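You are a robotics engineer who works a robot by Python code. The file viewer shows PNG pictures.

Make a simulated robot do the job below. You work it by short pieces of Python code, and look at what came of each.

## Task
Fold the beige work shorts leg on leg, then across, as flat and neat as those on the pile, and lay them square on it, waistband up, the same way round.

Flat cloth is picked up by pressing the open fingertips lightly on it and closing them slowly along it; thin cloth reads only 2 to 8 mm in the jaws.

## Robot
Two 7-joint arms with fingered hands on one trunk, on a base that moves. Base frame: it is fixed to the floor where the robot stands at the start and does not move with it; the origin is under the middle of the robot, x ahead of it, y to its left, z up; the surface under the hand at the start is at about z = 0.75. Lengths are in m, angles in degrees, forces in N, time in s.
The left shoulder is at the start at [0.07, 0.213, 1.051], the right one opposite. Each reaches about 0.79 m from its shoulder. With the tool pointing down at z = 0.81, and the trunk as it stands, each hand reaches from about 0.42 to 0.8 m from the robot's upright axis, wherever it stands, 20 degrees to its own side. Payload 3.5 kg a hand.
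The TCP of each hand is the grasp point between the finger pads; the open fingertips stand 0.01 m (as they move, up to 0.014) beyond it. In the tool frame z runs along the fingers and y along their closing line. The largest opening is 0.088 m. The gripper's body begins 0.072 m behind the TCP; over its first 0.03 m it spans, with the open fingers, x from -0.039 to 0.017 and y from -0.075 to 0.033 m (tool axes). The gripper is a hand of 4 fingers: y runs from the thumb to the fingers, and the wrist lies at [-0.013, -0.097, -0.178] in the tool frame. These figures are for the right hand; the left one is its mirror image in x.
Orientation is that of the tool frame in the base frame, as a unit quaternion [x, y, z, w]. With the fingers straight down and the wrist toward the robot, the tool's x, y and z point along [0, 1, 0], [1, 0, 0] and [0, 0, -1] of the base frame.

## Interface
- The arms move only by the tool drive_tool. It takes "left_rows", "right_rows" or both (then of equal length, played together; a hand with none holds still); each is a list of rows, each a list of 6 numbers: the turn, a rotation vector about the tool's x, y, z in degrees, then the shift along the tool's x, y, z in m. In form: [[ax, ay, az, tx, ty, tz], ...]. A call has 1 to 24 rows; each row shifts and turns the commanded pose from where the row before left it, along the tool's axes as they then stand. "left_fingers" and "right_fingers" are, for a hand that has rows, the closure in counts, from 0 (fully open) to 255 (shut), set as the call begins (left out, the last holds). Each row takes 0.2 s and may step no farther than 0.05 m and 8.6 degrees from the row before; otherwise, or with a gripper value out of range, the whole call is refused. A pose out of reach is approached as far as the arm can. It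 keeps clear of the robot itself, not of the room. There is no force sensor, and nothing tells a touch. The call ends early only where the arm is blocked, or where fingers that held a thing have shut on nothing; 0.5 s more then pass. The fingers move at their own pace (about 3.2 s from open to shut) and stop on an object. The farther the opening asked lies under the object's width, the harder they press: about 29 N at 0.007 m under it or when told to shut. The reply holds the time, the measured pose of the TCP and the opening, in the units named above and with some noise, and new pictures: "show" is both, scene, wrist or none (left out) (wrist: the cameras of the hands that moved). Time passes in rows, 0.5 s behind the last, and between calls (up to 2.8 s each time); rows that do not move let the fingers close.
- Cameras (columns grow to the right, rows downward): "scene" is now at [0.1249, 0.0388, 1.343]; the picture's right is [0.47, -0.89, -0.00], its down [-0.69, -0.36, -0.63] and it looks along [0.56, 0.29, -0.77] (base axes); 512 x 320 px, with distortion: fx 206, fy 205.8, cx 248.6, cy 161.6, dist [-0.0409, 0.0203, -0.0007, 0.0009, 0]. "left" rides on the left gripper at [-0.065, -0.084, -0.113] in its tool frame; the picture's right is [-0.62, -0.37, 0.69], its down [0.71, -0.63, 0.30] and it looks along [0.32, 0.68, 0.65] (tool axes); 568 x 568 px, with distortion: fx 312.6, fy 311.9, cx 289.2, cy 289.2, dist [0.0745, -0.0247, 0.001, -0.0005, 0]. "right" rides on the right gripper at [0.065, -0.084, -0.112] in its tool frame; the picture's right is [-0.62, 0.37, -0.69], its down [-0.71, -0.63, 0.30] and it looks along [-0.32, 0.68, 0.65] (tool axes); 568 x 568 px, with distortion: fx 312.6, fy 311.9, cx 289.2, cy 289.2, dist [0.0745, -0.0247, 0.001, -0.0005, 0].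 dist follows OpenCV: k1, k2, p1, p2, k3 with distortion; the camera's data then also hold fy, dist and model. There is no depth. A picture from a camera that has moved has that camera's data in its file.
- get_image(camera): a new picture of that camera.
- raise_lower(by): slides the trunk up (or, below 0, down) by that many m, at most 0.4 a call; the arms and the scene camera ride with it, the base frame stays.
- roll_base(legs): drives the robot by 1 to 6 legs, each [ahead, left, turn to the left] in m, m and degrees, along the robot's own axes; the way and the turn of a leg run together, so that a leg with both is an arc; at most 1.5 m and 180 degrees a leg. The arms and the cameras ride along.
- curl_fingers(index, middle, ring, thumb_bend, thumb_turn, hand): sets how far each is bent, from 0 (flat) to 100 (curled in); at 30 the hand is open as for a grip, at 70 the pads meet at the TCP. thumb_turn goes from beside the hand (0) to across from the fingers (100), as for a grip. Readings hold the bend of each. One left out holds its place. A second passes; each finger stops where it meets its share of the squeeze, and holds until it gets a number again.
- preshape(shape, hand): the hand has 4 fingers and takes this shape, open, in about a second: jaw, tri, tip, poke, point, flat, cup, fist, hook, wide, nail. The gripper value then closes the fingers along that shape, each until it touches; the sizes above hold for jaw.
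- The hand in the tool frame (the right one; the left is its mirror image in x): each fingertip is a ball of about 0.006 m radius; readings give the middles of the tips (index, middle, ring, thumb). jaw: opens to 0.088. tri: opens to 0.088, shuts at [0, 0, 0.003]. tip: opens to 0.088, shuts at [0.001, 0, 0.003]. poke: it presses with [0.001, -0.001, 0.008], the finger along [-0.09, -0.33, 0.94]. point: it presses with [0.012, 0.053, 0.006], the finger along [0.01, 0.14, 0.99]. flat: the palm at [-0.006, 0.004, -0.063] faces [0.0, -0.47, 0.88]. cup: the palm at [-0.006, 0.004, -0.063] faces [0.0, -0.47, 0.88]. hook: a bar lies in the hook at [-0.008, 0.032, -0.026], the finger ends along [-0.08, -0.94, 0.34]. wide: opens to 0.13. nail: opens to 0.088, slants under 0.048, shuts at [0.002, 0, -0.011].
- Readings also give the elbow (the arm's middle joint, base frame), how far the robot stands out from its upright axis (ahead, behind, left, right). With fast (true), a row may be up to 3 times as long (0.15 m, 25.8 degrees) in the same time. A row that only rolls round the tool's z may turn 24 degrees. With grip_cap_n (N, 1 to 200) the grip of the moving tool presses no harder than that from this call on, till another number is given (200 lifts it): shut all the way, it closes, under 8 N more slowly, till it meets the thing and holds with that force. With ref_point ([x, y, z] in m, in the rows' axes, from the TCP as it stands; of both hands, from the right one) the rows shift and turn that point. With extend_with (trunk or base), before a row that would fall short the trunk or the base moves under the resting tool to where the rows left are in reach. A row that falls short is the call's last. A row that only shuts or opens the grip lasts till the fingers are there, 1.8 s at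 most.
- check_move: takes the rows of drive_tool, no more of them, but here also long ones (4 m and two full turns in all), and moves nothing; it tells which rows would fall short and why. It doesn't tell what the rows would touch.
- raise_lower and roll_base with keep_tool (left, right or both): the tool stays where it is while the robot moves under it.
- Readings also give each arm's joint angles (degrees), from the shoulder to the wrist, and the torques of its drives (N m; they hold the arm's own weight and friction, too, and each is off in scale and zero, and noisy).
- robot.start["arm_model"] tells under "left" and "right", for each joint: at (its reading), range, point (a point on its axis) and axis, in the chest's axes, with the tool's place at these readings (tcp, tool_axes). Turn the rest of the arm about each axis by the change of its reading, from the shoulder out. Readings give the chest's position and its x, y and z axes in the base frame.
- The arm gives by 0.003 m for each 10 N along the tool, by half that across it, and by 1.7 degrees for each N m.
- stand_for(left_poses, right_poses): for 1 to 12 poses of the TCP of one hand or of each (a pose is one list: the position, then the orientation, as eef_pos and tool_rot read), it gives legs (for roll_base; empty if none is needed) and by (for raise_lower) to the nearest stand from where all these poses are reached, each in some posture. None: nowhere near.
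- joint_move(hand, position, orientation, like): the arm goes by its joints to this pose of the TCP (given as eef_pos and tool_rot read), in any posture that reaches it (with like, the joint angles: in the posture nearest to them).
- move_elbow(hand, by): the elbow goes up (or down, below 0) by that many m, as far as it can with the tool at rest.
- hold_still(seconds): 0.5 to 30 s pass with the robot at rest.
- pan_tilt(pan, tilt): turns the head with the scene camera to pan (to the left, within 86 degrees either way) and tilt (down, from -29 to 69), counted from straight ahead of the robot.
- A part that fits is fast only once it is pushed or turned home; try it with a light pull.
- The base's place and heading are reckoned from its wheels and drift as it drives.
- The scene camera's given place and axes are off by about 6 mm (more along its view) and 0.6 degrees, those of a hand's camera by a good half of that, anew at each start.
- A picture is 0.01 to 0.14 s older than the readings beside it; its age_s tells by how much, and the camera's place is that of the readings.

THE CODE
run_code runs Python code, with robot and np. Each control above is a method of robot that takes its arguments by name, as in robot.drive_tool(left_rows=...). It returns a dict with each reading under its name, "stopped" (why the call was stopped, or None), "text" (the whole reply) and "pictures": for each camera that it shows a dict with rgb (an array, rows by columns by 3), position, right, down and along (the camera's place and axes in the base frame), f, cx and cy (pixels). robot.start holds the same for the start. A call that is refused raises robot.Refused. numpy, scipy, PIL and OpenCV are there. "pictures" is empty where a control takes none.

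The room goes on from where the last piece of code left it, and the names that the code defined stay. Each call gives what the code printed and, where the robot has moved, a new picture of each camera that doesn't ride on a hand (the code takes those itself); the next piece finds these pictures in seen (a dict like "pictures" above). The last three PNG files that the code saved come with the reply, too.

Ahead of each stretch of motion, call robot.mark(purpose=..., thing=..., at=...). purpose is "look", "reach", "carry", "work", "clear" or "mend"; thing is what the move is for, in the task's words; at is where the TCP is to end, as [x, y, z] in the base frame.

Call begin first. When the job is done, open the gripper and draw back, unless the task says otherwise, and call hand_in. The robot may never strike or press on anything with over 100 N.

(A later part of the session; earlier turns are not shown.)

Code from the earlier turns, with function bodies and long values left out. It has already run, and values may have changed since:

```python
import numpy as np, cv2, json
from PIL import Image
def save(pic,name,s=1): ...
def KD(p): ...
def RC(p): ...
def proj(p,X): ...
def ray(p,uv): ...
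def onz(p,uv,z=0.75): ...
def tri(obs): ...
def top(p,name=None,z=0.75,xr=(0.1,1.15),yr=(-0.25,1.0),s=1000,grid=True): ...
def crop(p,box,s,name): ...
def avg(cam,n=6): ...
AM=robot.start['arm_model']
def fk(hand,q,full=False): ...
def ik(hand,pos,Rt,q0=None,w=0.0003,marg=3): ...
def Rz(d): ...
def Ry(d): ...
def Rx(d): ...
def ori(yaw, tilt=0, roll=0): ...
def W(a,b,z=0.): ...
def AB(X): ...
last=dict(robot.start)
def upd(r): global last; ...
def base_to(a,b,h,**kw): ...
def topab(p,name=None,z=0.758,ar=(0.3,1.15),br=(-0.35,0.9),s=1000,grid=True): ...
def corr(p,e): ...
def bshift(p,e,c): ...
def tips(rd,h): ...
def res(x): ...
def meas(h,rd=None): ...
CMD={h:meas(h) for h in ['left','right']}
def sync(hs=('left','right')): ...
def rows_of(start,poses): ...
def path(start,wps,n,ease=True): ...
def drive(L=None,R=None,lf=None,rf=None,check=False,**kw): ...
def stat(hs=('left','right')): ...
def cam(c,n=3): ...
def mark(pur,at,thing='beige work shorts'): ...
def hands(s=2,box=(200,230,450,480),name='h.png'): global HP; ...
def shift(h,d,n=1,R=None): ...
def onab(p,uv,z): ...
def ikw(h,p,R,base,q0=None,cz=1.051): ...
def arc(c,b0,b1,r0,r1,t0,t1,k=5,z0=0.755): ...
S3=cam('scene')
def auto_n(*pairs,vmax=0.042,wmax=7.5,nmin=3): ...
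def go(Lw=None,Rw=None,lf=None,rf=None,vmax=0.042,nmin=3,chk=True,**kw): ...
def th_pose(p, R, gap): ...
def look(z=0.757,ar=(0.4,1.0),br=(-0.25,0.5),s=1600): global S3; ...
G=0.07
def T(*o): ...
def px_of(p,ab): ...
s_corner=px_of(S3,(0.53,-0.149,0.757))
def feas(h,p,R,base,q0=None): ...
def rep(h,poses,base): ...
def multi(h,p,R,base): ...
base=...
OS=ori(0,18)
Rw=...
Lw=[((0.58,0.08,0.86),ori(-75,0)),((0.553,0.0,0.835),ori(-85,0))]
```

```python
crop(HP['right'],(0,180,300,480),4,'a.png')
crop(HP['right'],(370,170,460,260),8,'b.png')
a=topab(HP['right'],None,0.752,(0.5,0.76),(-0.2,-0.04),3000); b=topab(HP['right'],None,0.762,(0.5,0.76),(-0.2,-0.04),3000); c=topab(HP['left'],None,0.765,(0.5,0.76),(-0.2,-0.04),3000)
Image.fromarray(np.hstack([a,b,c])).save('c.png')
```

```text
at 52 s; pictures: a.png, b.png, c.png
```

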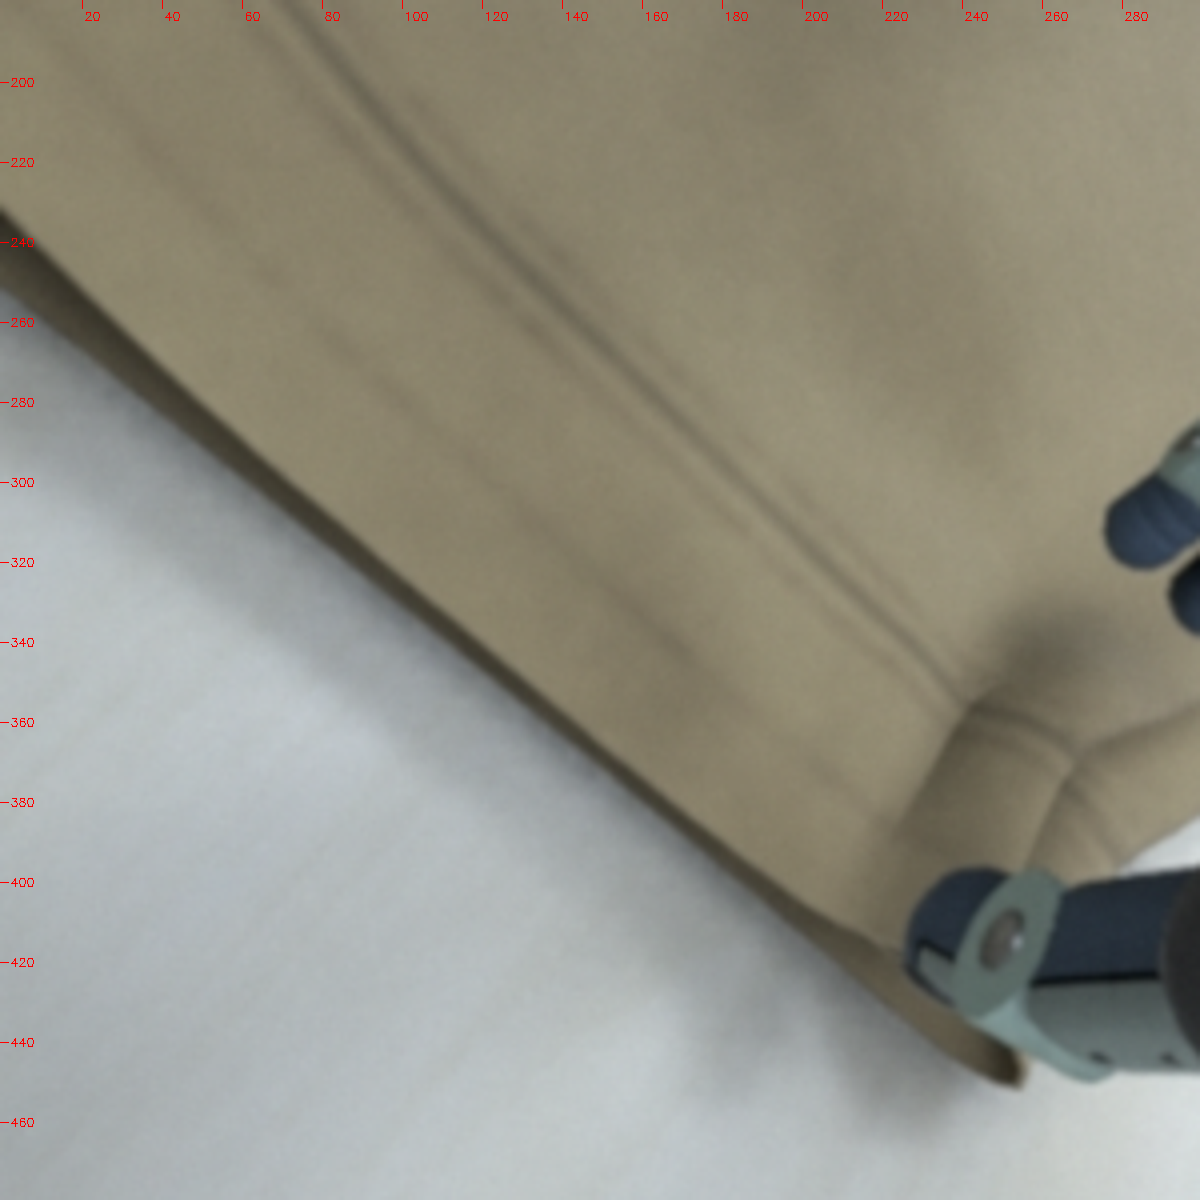

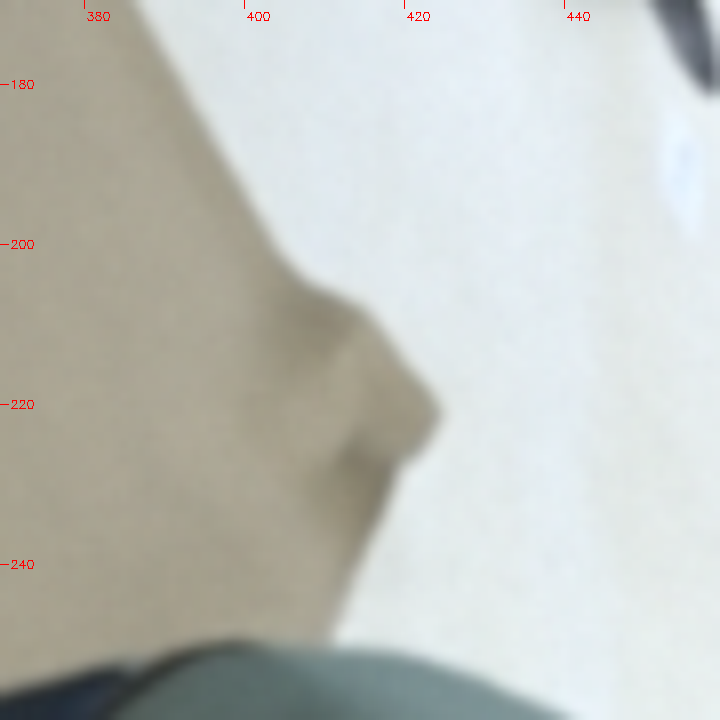

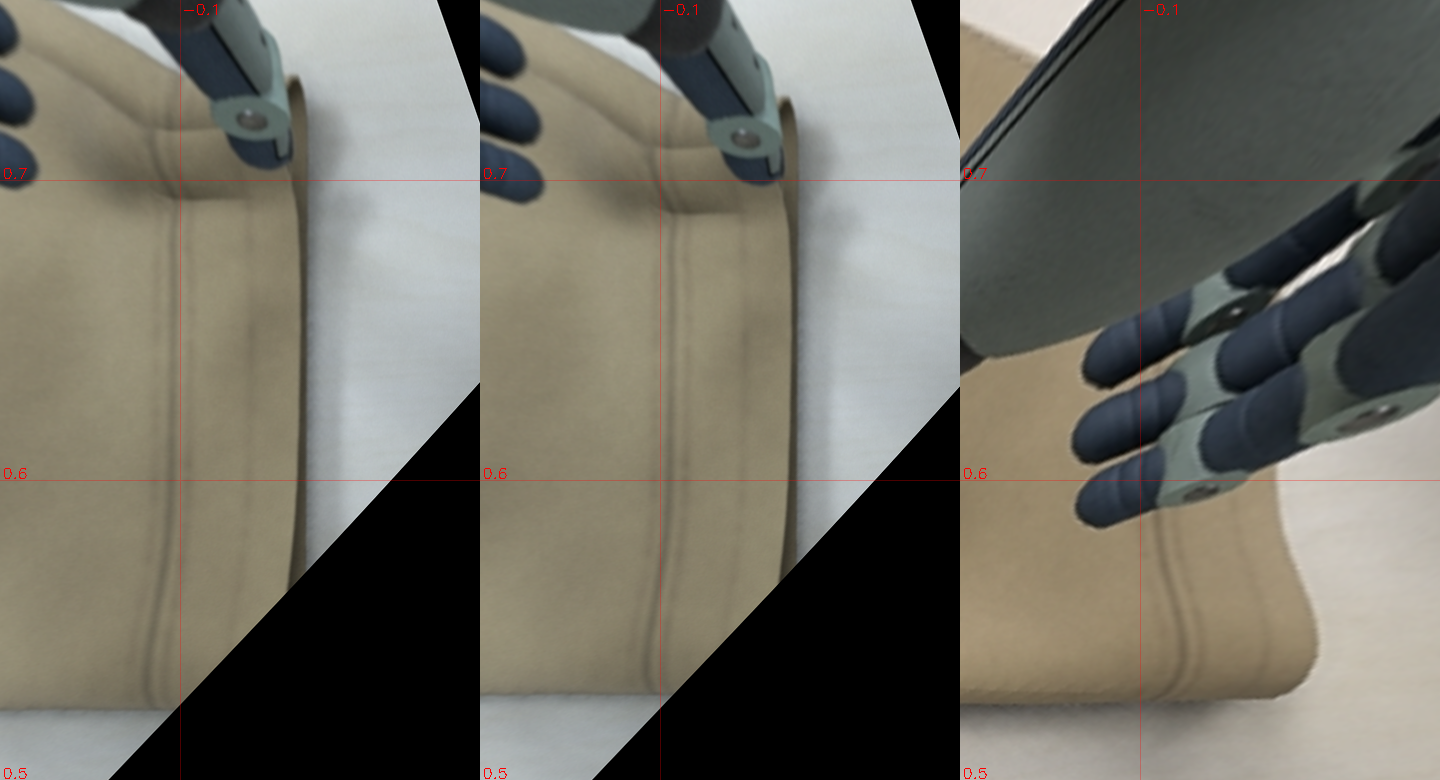

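```python
Lw=[((0.552,-0.10,0.82),ori(-88,0)),((0.551,-0.1275,0.795),ori(-88,0)),((0.551,-0.1275,0.7565),ori(-88,0))]
Rw=[((0.671,-0.1255,0.80),ori(90,0)),((0.670,-0.1255,0.7565),ori(90,0))]
mark('reach',(0.67,-0.1255,0.7565))
r=go(Lw,Rw,lf=138,rf=138,vmax=0.028)
stat(); hands(1.4,(0,0,568,568))
```

```text
left pos [ 0.5528 -0.1284  0.7633] err mm [ 1.8 -0.9  6.8] rot err [-0.  -0.2  0.3] gap 0.041 bend [52.0, 52.0, 51.0, 50.0, 100.0]
   q [104.4, -22.5, 48.9, 65.9, 10.9, -19.6, -66.6] tq [9.44, 0.82, 0.98, -1.13, 0.53, -0.03, -0.01] tipz [0.7601 0.7612 0.7635 0.7616]
right pos [ 0.6717 -0.1244  0.7616] err mm [1.7 1.1 5.1] rot err [ 0.3 -0.5  0.1] gap 0.0398 bend [52.0, 53.0, 52.0, 52.0, 100.0]
   q [110.1, 29.9, 16.9, 68.9, -15.1, -52.8, -98.7] tq [10.46, -1.45, 1.91, -1.99, -0.12, 0.13, 0.08] tipz [0.7591 0.7582 0.7632 0.758 ]
at 54 s; pictures: scene, h.png
```

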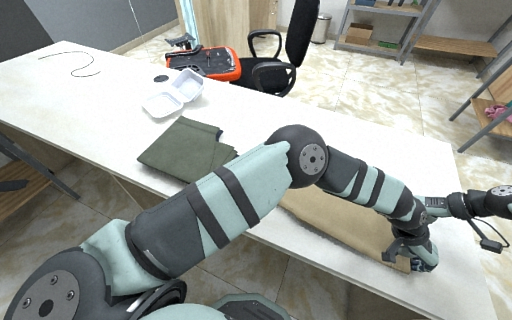

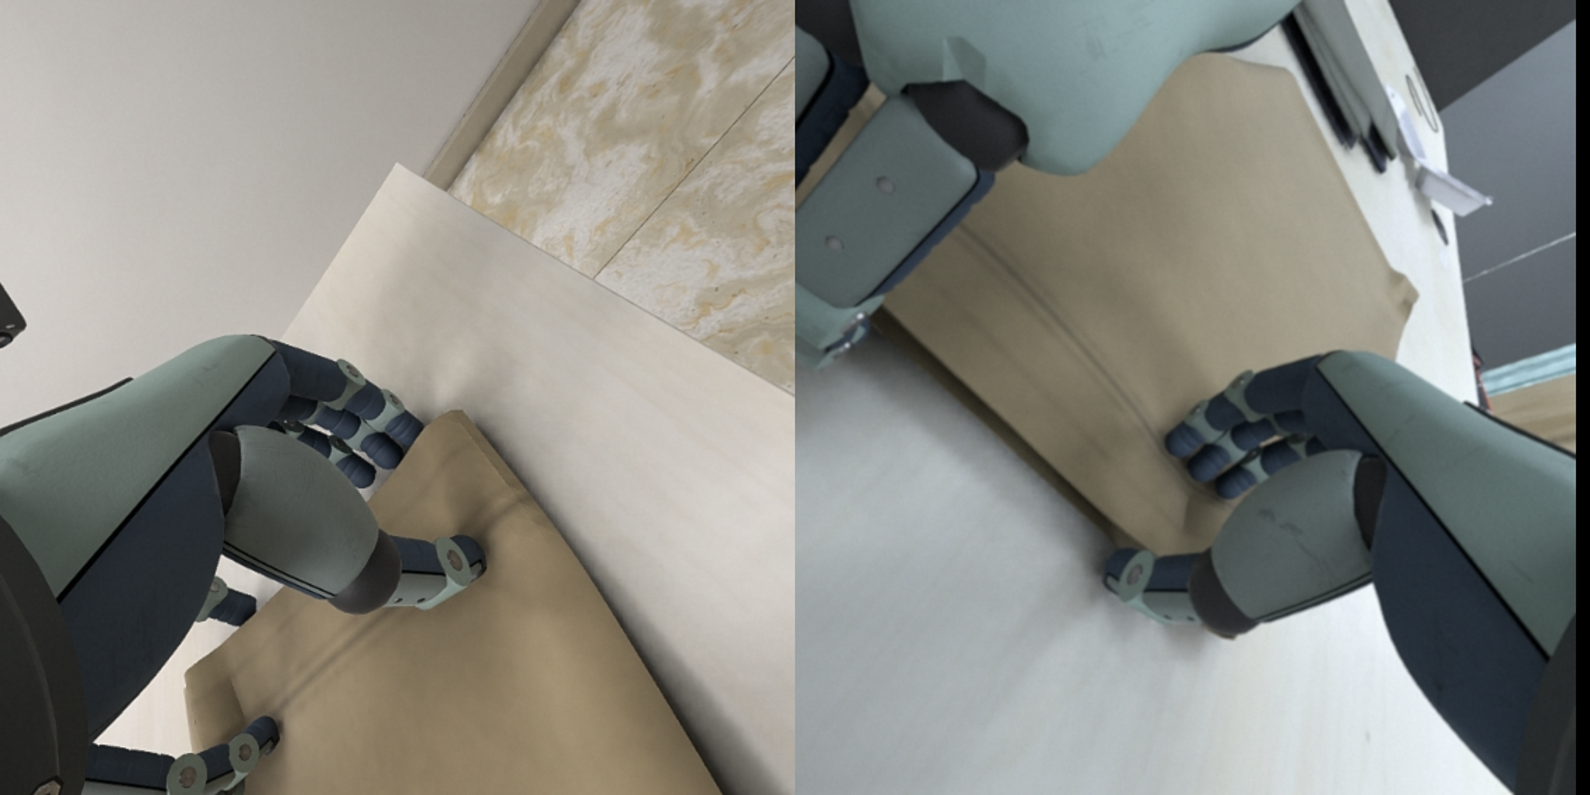

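```python
Lw=[((0.551,-0.1275,0.758),ori(-88,-6))]
Rw=[((0.670,-0.1255,0.757),ori(90,4))]
mark('work',(0.67,-0.12,0.757))
r=go(Lw,Rw,nmin=3)
stat()
r=drive(shift('left',(0,0.008,0),7),shift('right',(0,0.008,0),7),lf=255,rf=255)
print(r['t']); stat(); print(last['left_fingertips'],last['right_fingertips']); hands(1.4,(0,0,568,568))
```

```text
left pos [ 0.5535 -0.1283  0.7624] err mm [ 2.5 -0.8  4.4] rot err [-0.6  0.1 -0.2] gap 0.0398 bend [52.0, 52.0, 51.0, 53.0, 100.0]
   q [96.1, -23.0, 65.5, 56.2, 36.5, -20.0, -85.3] tq [10.16, 1.54, 2.37, -0.83, 0.41, 0.23, -0.08] tipz [0.7568 0.7577 0.7598 0.7628]
right pos [ 0.6725 -0.1262  0.7608] err mm [ 2.5 -0.7  3.8] rot err [-0.1 -0.3  0.1] gap 0.04 bend [51.0, 52.0, 52.0, 52.0, 100.0]
   q [107.6, 32.3, 19.6, 66.5, -17.1, -55.4, -98.6] tq [11.31, -2.3, 2.21, -2.23, -0.39, 0.41, 0.02] tipz [0.7595 0.7589 0.7641 0.7555]
59.6
left pos [ 0.554  -0.1219  0.7618] err mm [ 3.  -2.4  3.8] rot err [-0.4 -0.2 -0.2] gap 0.0 bend [72.0, 71.0, 72.0, 61.0, 100.0]
   q [96.5, -21.7, 65.6, 58.4, 36.6, -19.1, -85.2] tq [10.8, 1.75, 2.21, -0.73, 0.71, -0.21, 0.04] tipz [0.7593 0.7576 0.7621 0.7613]
right pos [ 0.6717 -0.1178  0.7611] err mm [ 1.7 -0.3  4.1] rot err [ 0.2  0.  -0.2] gap 0.0076 bend [65.0, 66.0, 69.0, 75.0, 100.0]
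   q [108.0, 31.7, 19.7, 67.7, -16.8, -54.2, -97.9] tq [11.83, -2.37, 2.54, -2.06, -0.42, 0.39, -0.01] tipz [0.7586 0.761  0.7621 0.7624]
[[-0.005, -0.0022, 0.0027], [0.0086, -0.0002, 0.0043], [0.0226, -0.0008, -0.0002], [0.0005, -0.0143, 0.0019]] [[0.0034, 0.0123, 0.0034], [-0.0098, 0.0118, 0.001], [-0.0234, 0.0078, -0.0004], [0.0006, 0.002, -0.0012]]
at 60 s; pictures: scene, h.png
```

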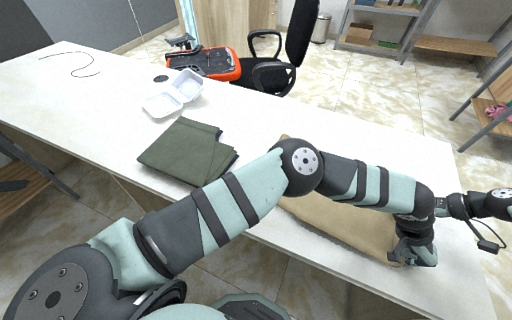

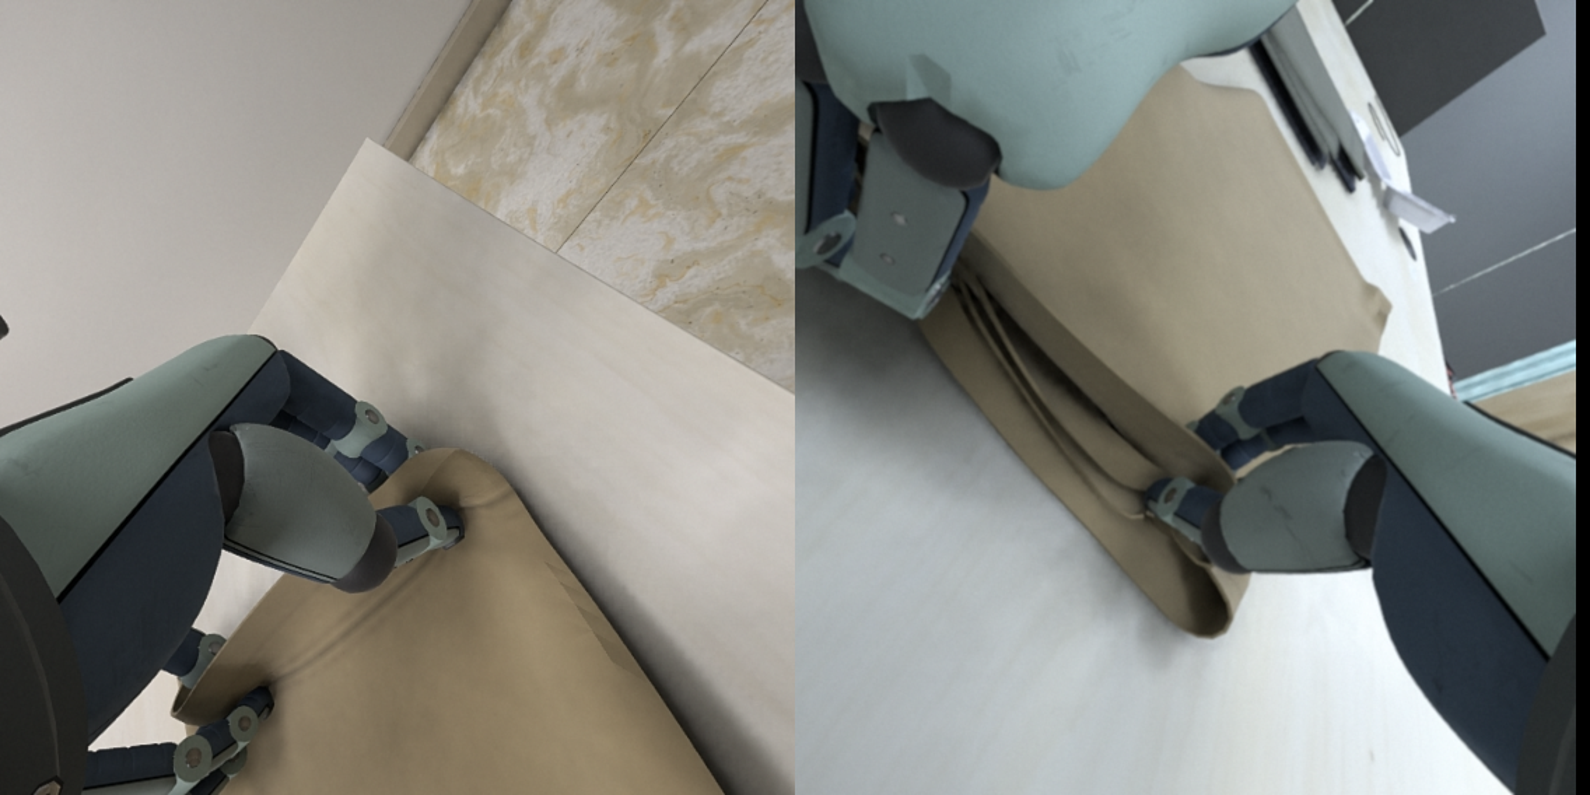

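```python
crop(HP['right'],(60,170,360,470),3,'a.png')
Lw=[((0.551,-0.116,0.778),ori(-88,-4)),((0.552,-0.10,0.815),ori(-88,0))]
Rw=[((0.670,-0.106,0.778),ori(90,4)),((0.671,-0.09,0.815),ori(90,3))]
mark('work',(0.671,-0.09,0.815))
r=go(Lw,Rw,vmax=0.016)
stat(); hands(1.4,(0,0,568,568)); S3=cam('scene'); crop(S3,(300,170,512,320),5,'s.png')
```

```text
left pos [ 0.5547 -0.1001  0.8151] err mm [ 2.7 -0.1  0.1] rot err [-0.2  0.1 -0.1] gap 0.0 bend [72.0, 71.0, 72.0, 61.0, 100.0]
   q [101.2, -9.8, 72.8, 73.8, 35.9, -15.1, -83.5] tq [14.02, 1.42, 5.9, -1.54, -0.98, -0.1, 0.04] tipz [0.8124 0.8108 0.8152 0.8131]
right pos [ 0.673  -0.0901  0.8153] err mm [ 2.  -0.1  0.3] rot err [-0.3  0.2 -0.2] gap 0.0076 bend [65.0, 66.0, 68.0, 75.0, 100.0]
   q [118.0, 29.3, 18.6, 74.7, -14.0, -53.5, -93.6] tq [13.74, -2.26, 3.59, -3.23, -0.81, 0.09, 0.05] tipz [0.8125 0.8148 0.8151 0.8166]
at 61 s; pictures: scene, a.png, h.png, s.png
```

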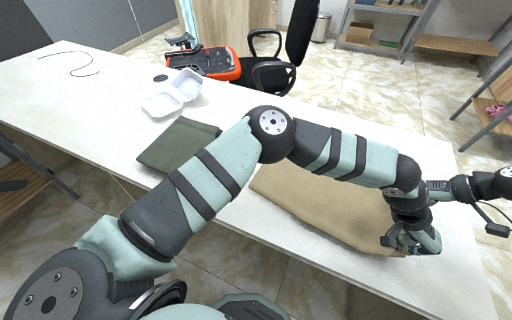

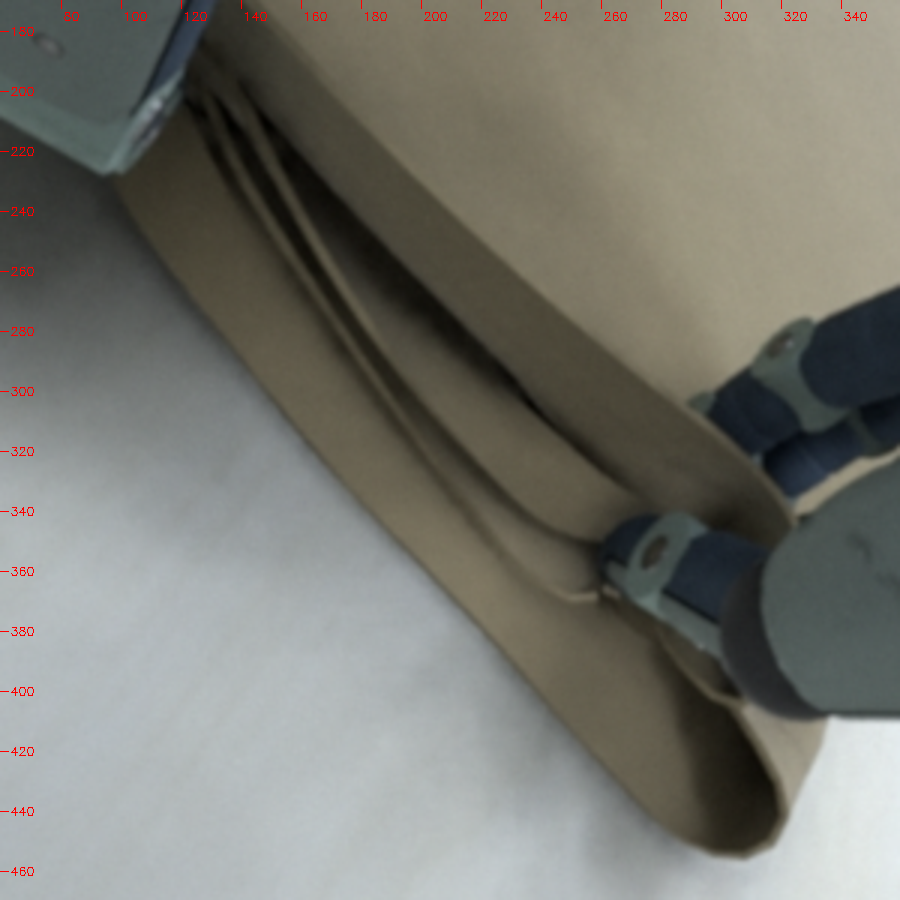

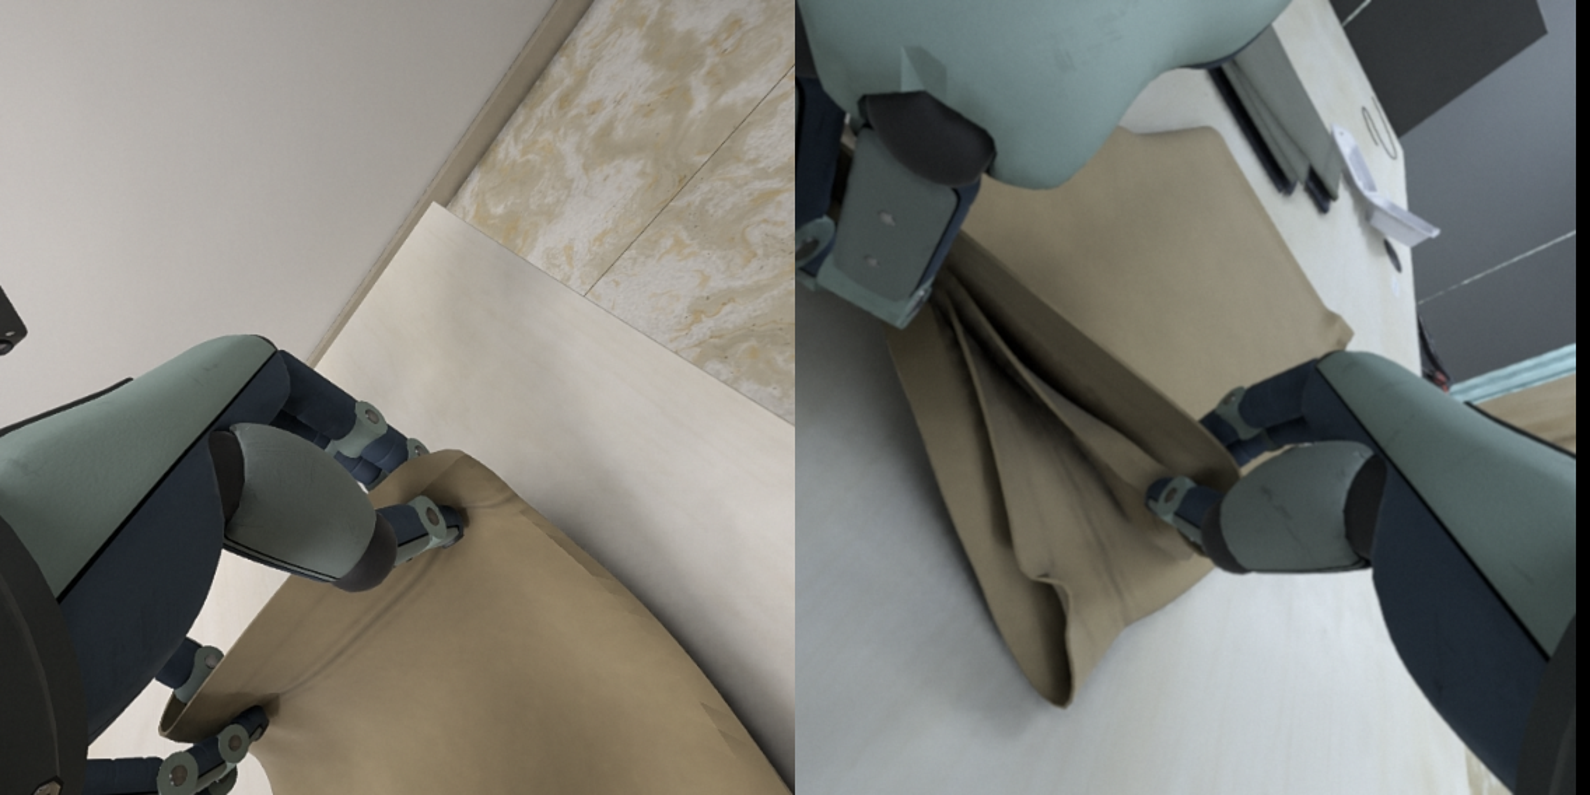

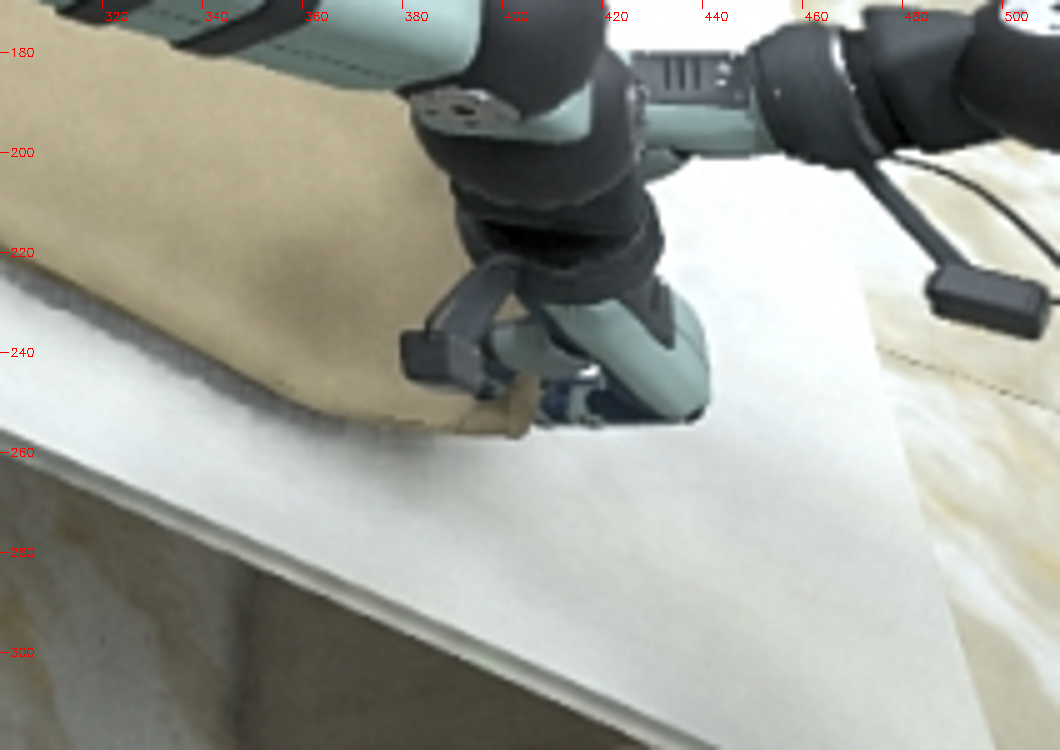

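```python
for z in [0.752,0.76,0.77]: print(z,onab(HP['right'],[(205,504),(150,430),(110,340),(80,250)],z).round(3).tolist())
G=0.07
OT=ori(90,25)
Lw=[((0.552,-0.09,0.828),ori(-88,-2))]
Rw=[((0.671,-0.095,0.812),ori(90,8)),((0.668,-0.125,0.812),ori(90,18)),th_pose((0.662,-0.185,0.785),OT,G)]
mark('mend',Rw[-1][0])
r=drive(None,shift('right',(0,-0.002,-0.003),3),rf=54)
r=go(Lw,Rw,vmax=0.02)
stat(); hands(1.4,(0,0,568,568)); S3=cam('scene'); crop(S3,(300,170,512,320),5,'s.png')
```

```text
0.752 [[0.716, -0.139, 0.752], [0.667, -0.127, 0.752], [0.622, -0.105, 0.752], [0.58, -0.079, 0.752]]
0.76 [[0.711, -0.141, 0.76], [0.665, -0.129, 0.76], [0.622, -0.109, 0.76], [0.581, -0.084, 0.76]]
0.77 [[0.705, -0.143, 0.77], [0.661, -0.132, 0.77], [0.621, -0.113, 0.77], [0.583, -0.089, 0.77]]
left pos [ 0.5546 -0.0903  0.8284] err mm [ 2.6 -0.3  0.4] rot err [-0.4  0.1 -0.1] gap 0.0 bend [72.0, 71.0, 72.0, 61.0, 100.0]
   q [103.8, -8.9, 73.3, 75.2, 37.9, -16.6, -82.3] tq [14.79, 1.7, 5.8, -2.09, -0.84, -0.09, 0.02] tipz [0.8258 0.8241 0.8286 0.8269]
right pos [ 0.6645 -0.1486  0.8046] err mm [ 2.5 -0.1  0.4] rot err [-0.1 -0.1 -0. ] gap 0.0698 bend [38.0, 39.0, 39.0, 38.0, 98.0]
   q [96.0, 46.4, 40.7, 57.2, -26.8, -73.4, -93.2] tq [12.71, -0.52, 4.22, -2.31, -0.78, -0.11, 0.16] tipz [0.8199 0.8174 0.8218 0.784 ]
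at 64 s; pictures: scene, h.png, s.png
```

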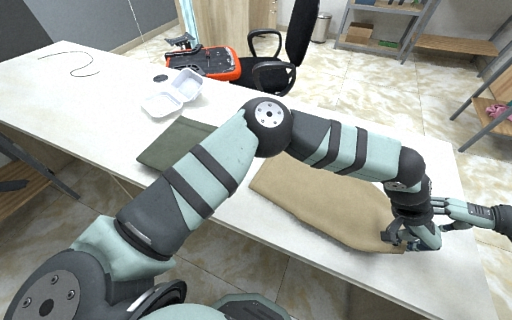

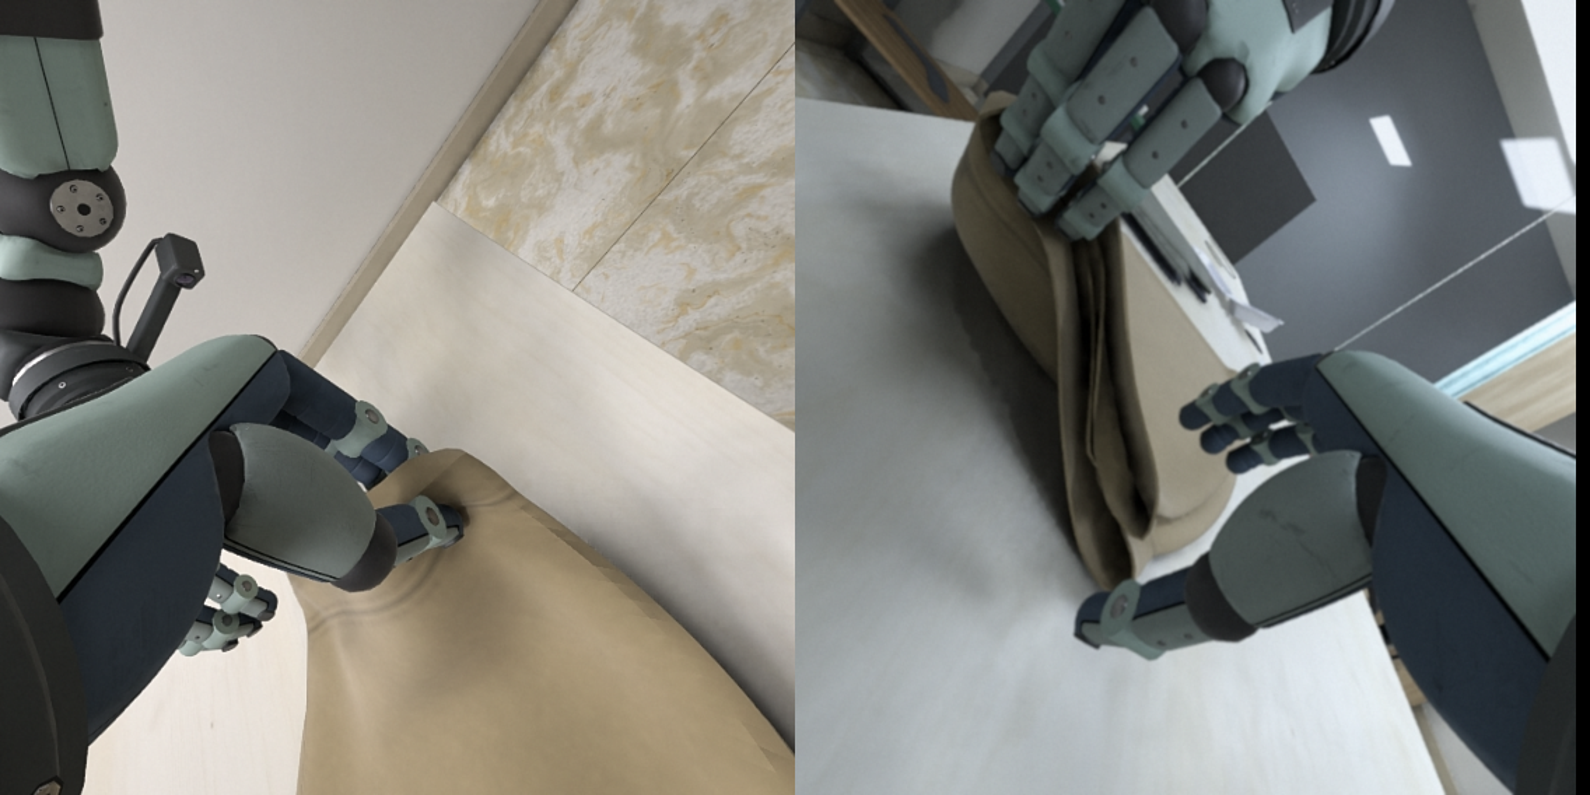

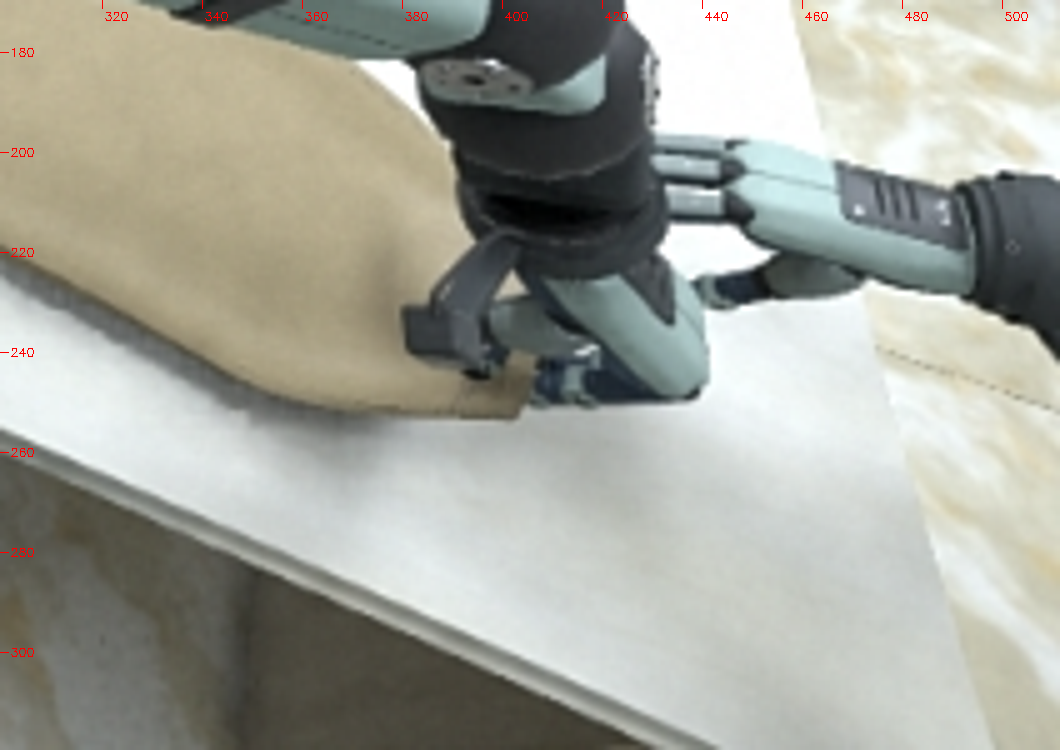

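```python
def onb(p,uv,b):
    d=AB(ray(p,uv)); o=AB(p['position']); return o+d*((b-o[1])/d[:,1])[:,None]
crop(HP['right'],(150,150,350,470),4,'a.png')
def hr(x,y): return ((x-795)/1.4+10,y/1.4)
bot=[hr(1050,270),hr(1057,380),hr(1066,480),hr(1078,545),hr(1100,585)]
topl=[hr(1118,260),hr(1128,370),hr(1148,460),hr(1150,530)]
for b in [-0.105,-0.12,-0.135]:
    print(b,'bottom',onb(HP['right'],bot,b)[:,[0,2]].round(3).tolist()); print('   top',onb(HP['right'],topl,b)[:,[0,2]].round(3).tolist())
print(AB(HP['right']['position']))
crop(HP['left'],(110,380,310,568),4,'b.png')
```

```text
-0.105 bottom [[0.586, 0.813], [0.618, 0.783], [0.656, 0.75], [0.688, 0.727], [0.715, 0.717]]
   top [[0.599, 0.835], [0.633, 0.81], [0.671, 0.788], [0.703, 0.762]]
-0.12 bottom [[0.587, 0.819], [0.617, 0.792], [0.651, 0.762], [0.68, 0.741], [0.705, 0.732]]
   top [[0.599, 0.839], [0.63, 0.815], [0.664, 0.796], [0.693, 0.773]]
-0.135 bottom [[0.588, 0.824], [0.615, 0.8], [0.646, 0.773], [0.672, 0.754], [0.694, 0.746]]
   top [[0.599, 0.842], [0.627, 0.821], [0.658, 0.804], [0.684, 0.783]]
[ 0.5991 -0.2701  0.8741]
at 64 s; pictures: a.png, b.png
```

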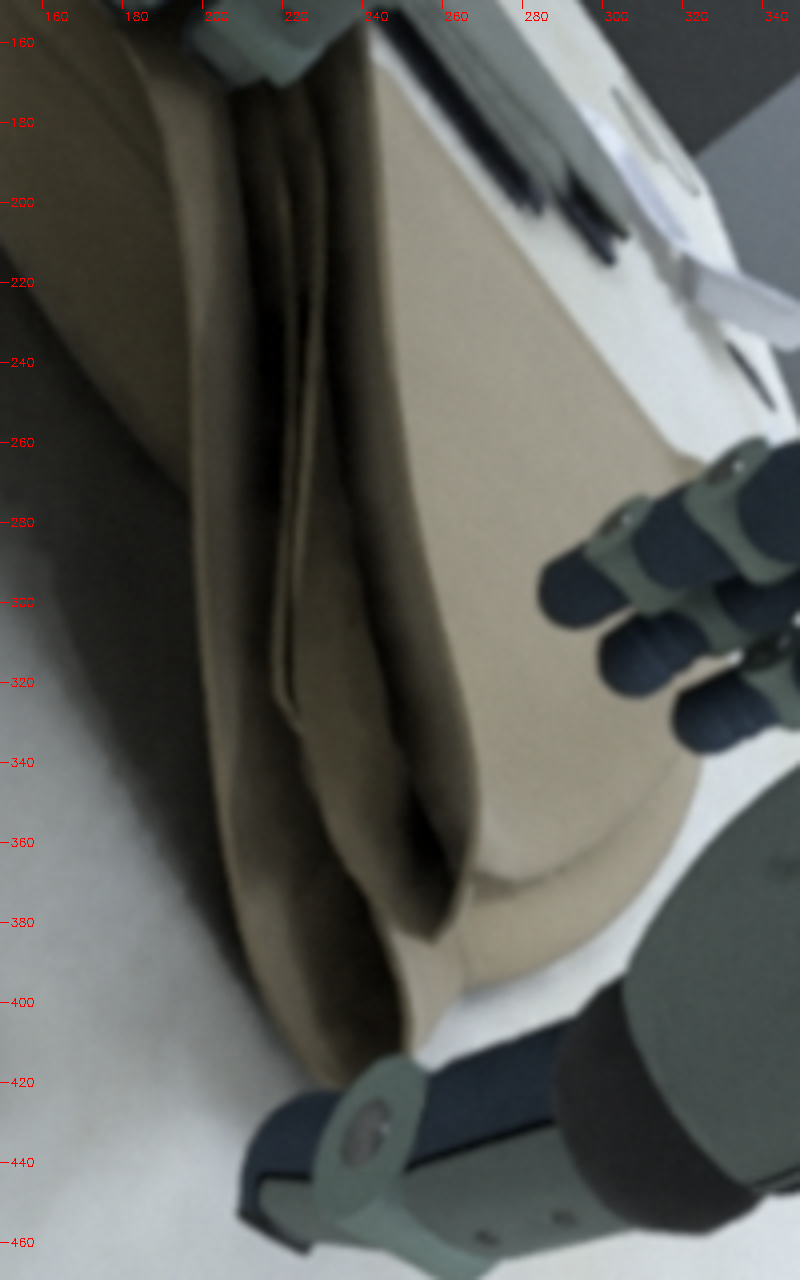

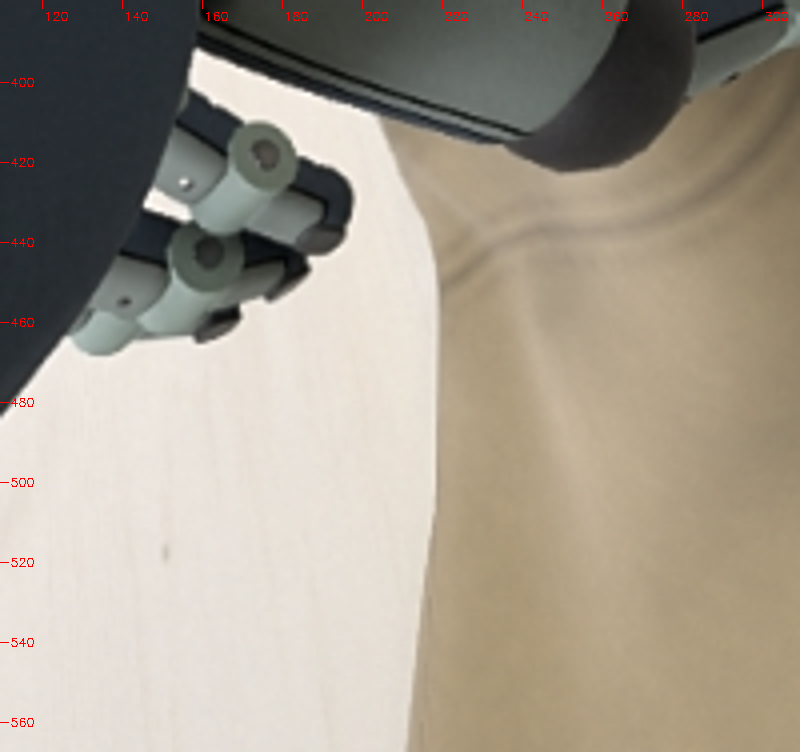

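```python
G=0.082
OT=ori(90,28)
Rw=[th_pose((0.645,-0.168,0.762),OT,G),th_pose((0.640,-0.145,0.7575),OT,G),th_pose((0.640,-0.108,0.7585),OT,G)]
print([w[0] for w in Rw])
mark('mend',Rw[-1][0])
r=go(None,Rw,rf=18,vmax=0.018)
stat(); hands(1.4,(0,0,568,568)); S3=cam('scene'); crop(S3,(300,170,512,320),5,'s.png')
```

```text
[array([ 0.645 , -0.1273,  0.7859]), array([ 0.64  , -0.1043,  0.7814]), array([ 0.64  , -0.0673,  0.7824])]
left pos [ 0.5547 -0.0903  0.8284] err mm [ 2.7 -0.3  0.4] rot err [-0.1 -0.3 -0.1] gap 0.0 bend [72.0, 71.0, 72.0, 61.0, 100.0]
   q [104.1, -9.2, 73.2, 75.2, 38.1, -16.4, -82.3] tq [14.62, 2.3, 5.73, -1.91, -0.9, 0.04, 0.03] tipz [0.8258 0.8241 0.8287 0.827 ]
right pos [ 0.642  -0.0673  0.7824] err mm [ 2.  -0.1 -0. ] rot err [0.1 0.3 0.1] gap 0.0805 bend [32.0, 33.0, 33.0, 34.0, 97.0]
   q [98.1, 43.7, 36.0, 72.7, -28.3, -57.8, -94.5] tq [13.25, -0.41, 4.79, -1.18, -1.08, 0.09, 0.1] tipz [0.8021 0.8023 0.8049 0.7585]
at 67 s; pictures: scene, h.png, s.png
```

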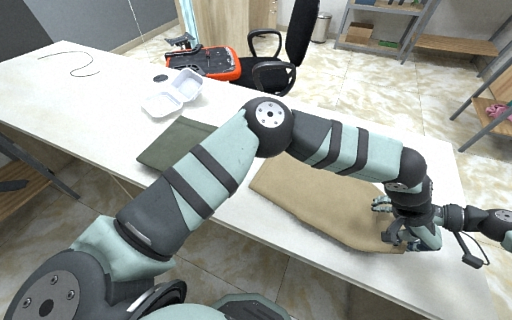

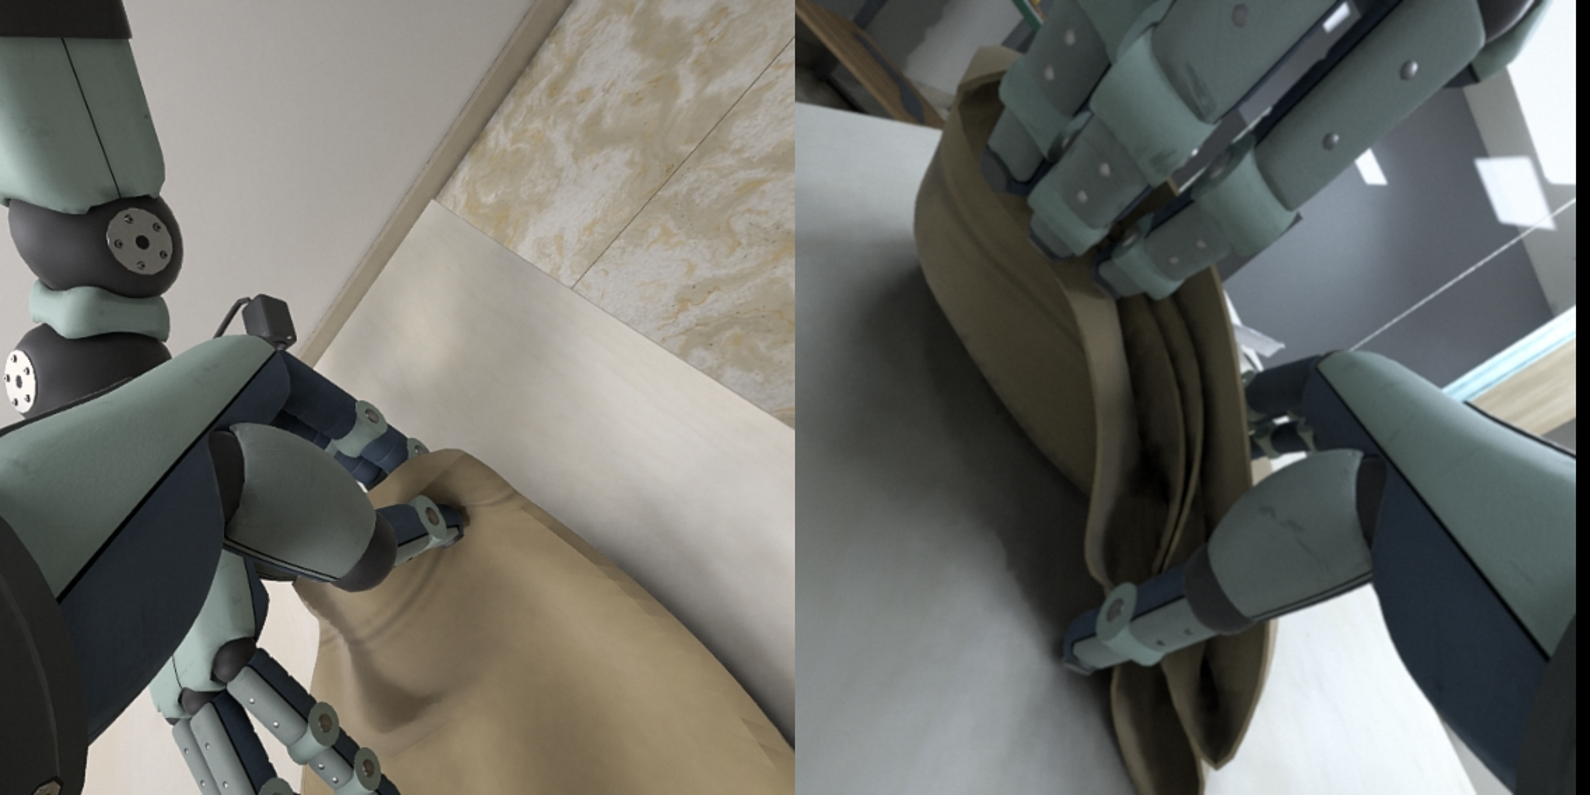

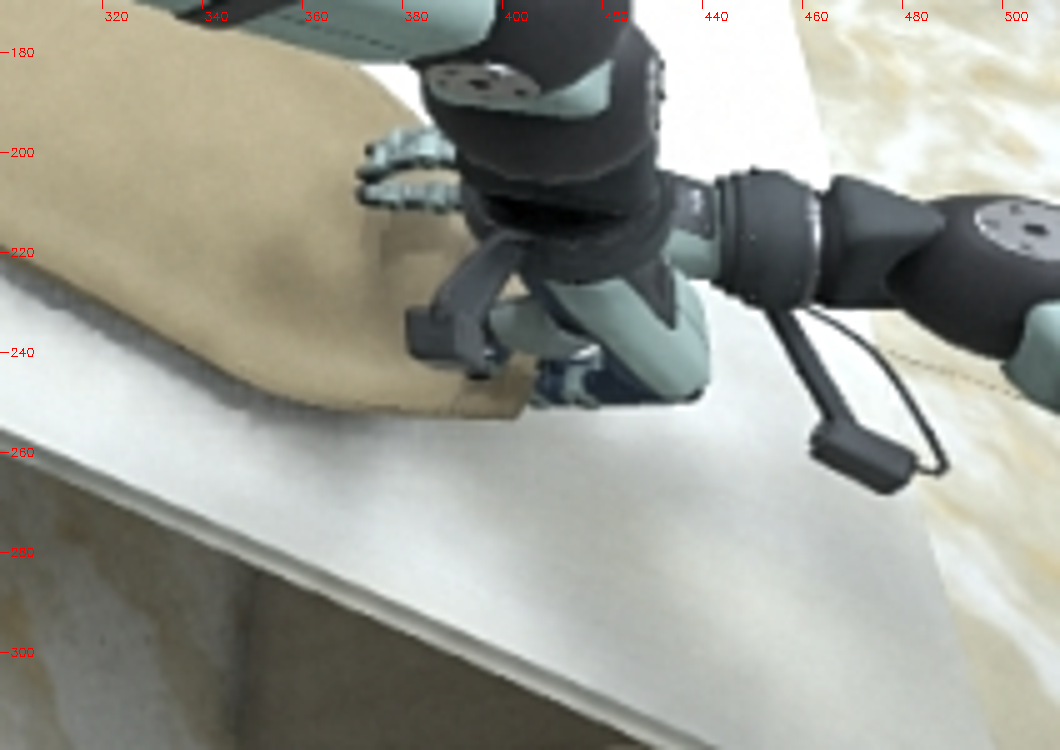

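```python
Rp=path(CMD['right'],[((0.647,-0.068,0.790),OT),((0.663,-0.075,0.812),OT)],14,ease=False)
mark('mend',Rp[-1][0])
r=drive(None,Rp,rf=255)
print(r['t']); stat(); print(last['right_fingertips']); hands(1.4,(0,0,568,568)); S3=cam('scene'); topab(S3,'t.png',0.757,(0.4,1.0),(-0.25,0.5),1600)
```

```text
70.0
left pos [ 0.5549 -0.0903  0.8285] err mm [ 2.9 -0.3  0.5] rot err [-0.1 -0.3  0. ] gap 0.0 bend [72.0, 71.0, 72.0, 61.0, 100.0]
   q [104.1, -9.2, 73.2, 75.2, 38.1, -16.4, -82.3] tq [14.49, 1.8, 5.88, -1.83, -0.87, -0.14, 0.04] tipz [0.8268 0.8242 0.8288 0.8271]
right pos [ 0.665  -0.0755  0.8126] err mm [ 2.  -0.5  0.6] rot err [ 0.1  0.2 -0.1] gap 0.0 bend [68.0, 70.0, 71.0, 70.0, 100.0]
   q [98.6, 42.9, 39.9, 66.7, -27.6, -63.2, -90.3] tq [13.01, -1.12, 5.06, -1.88, -1.04, 0.24, 0.06] tipz [0.8103 0.8094 0.812  0.8034]
[[0.0055, 0.0027, 0.0041], [-0.0091, 0.0027, 0.005], [-0.0229, 0.0009, 0.0011], [0.0003, -0.0124, 0.0038]]
at 71 s; pictures: scene, h.png, t.png
```

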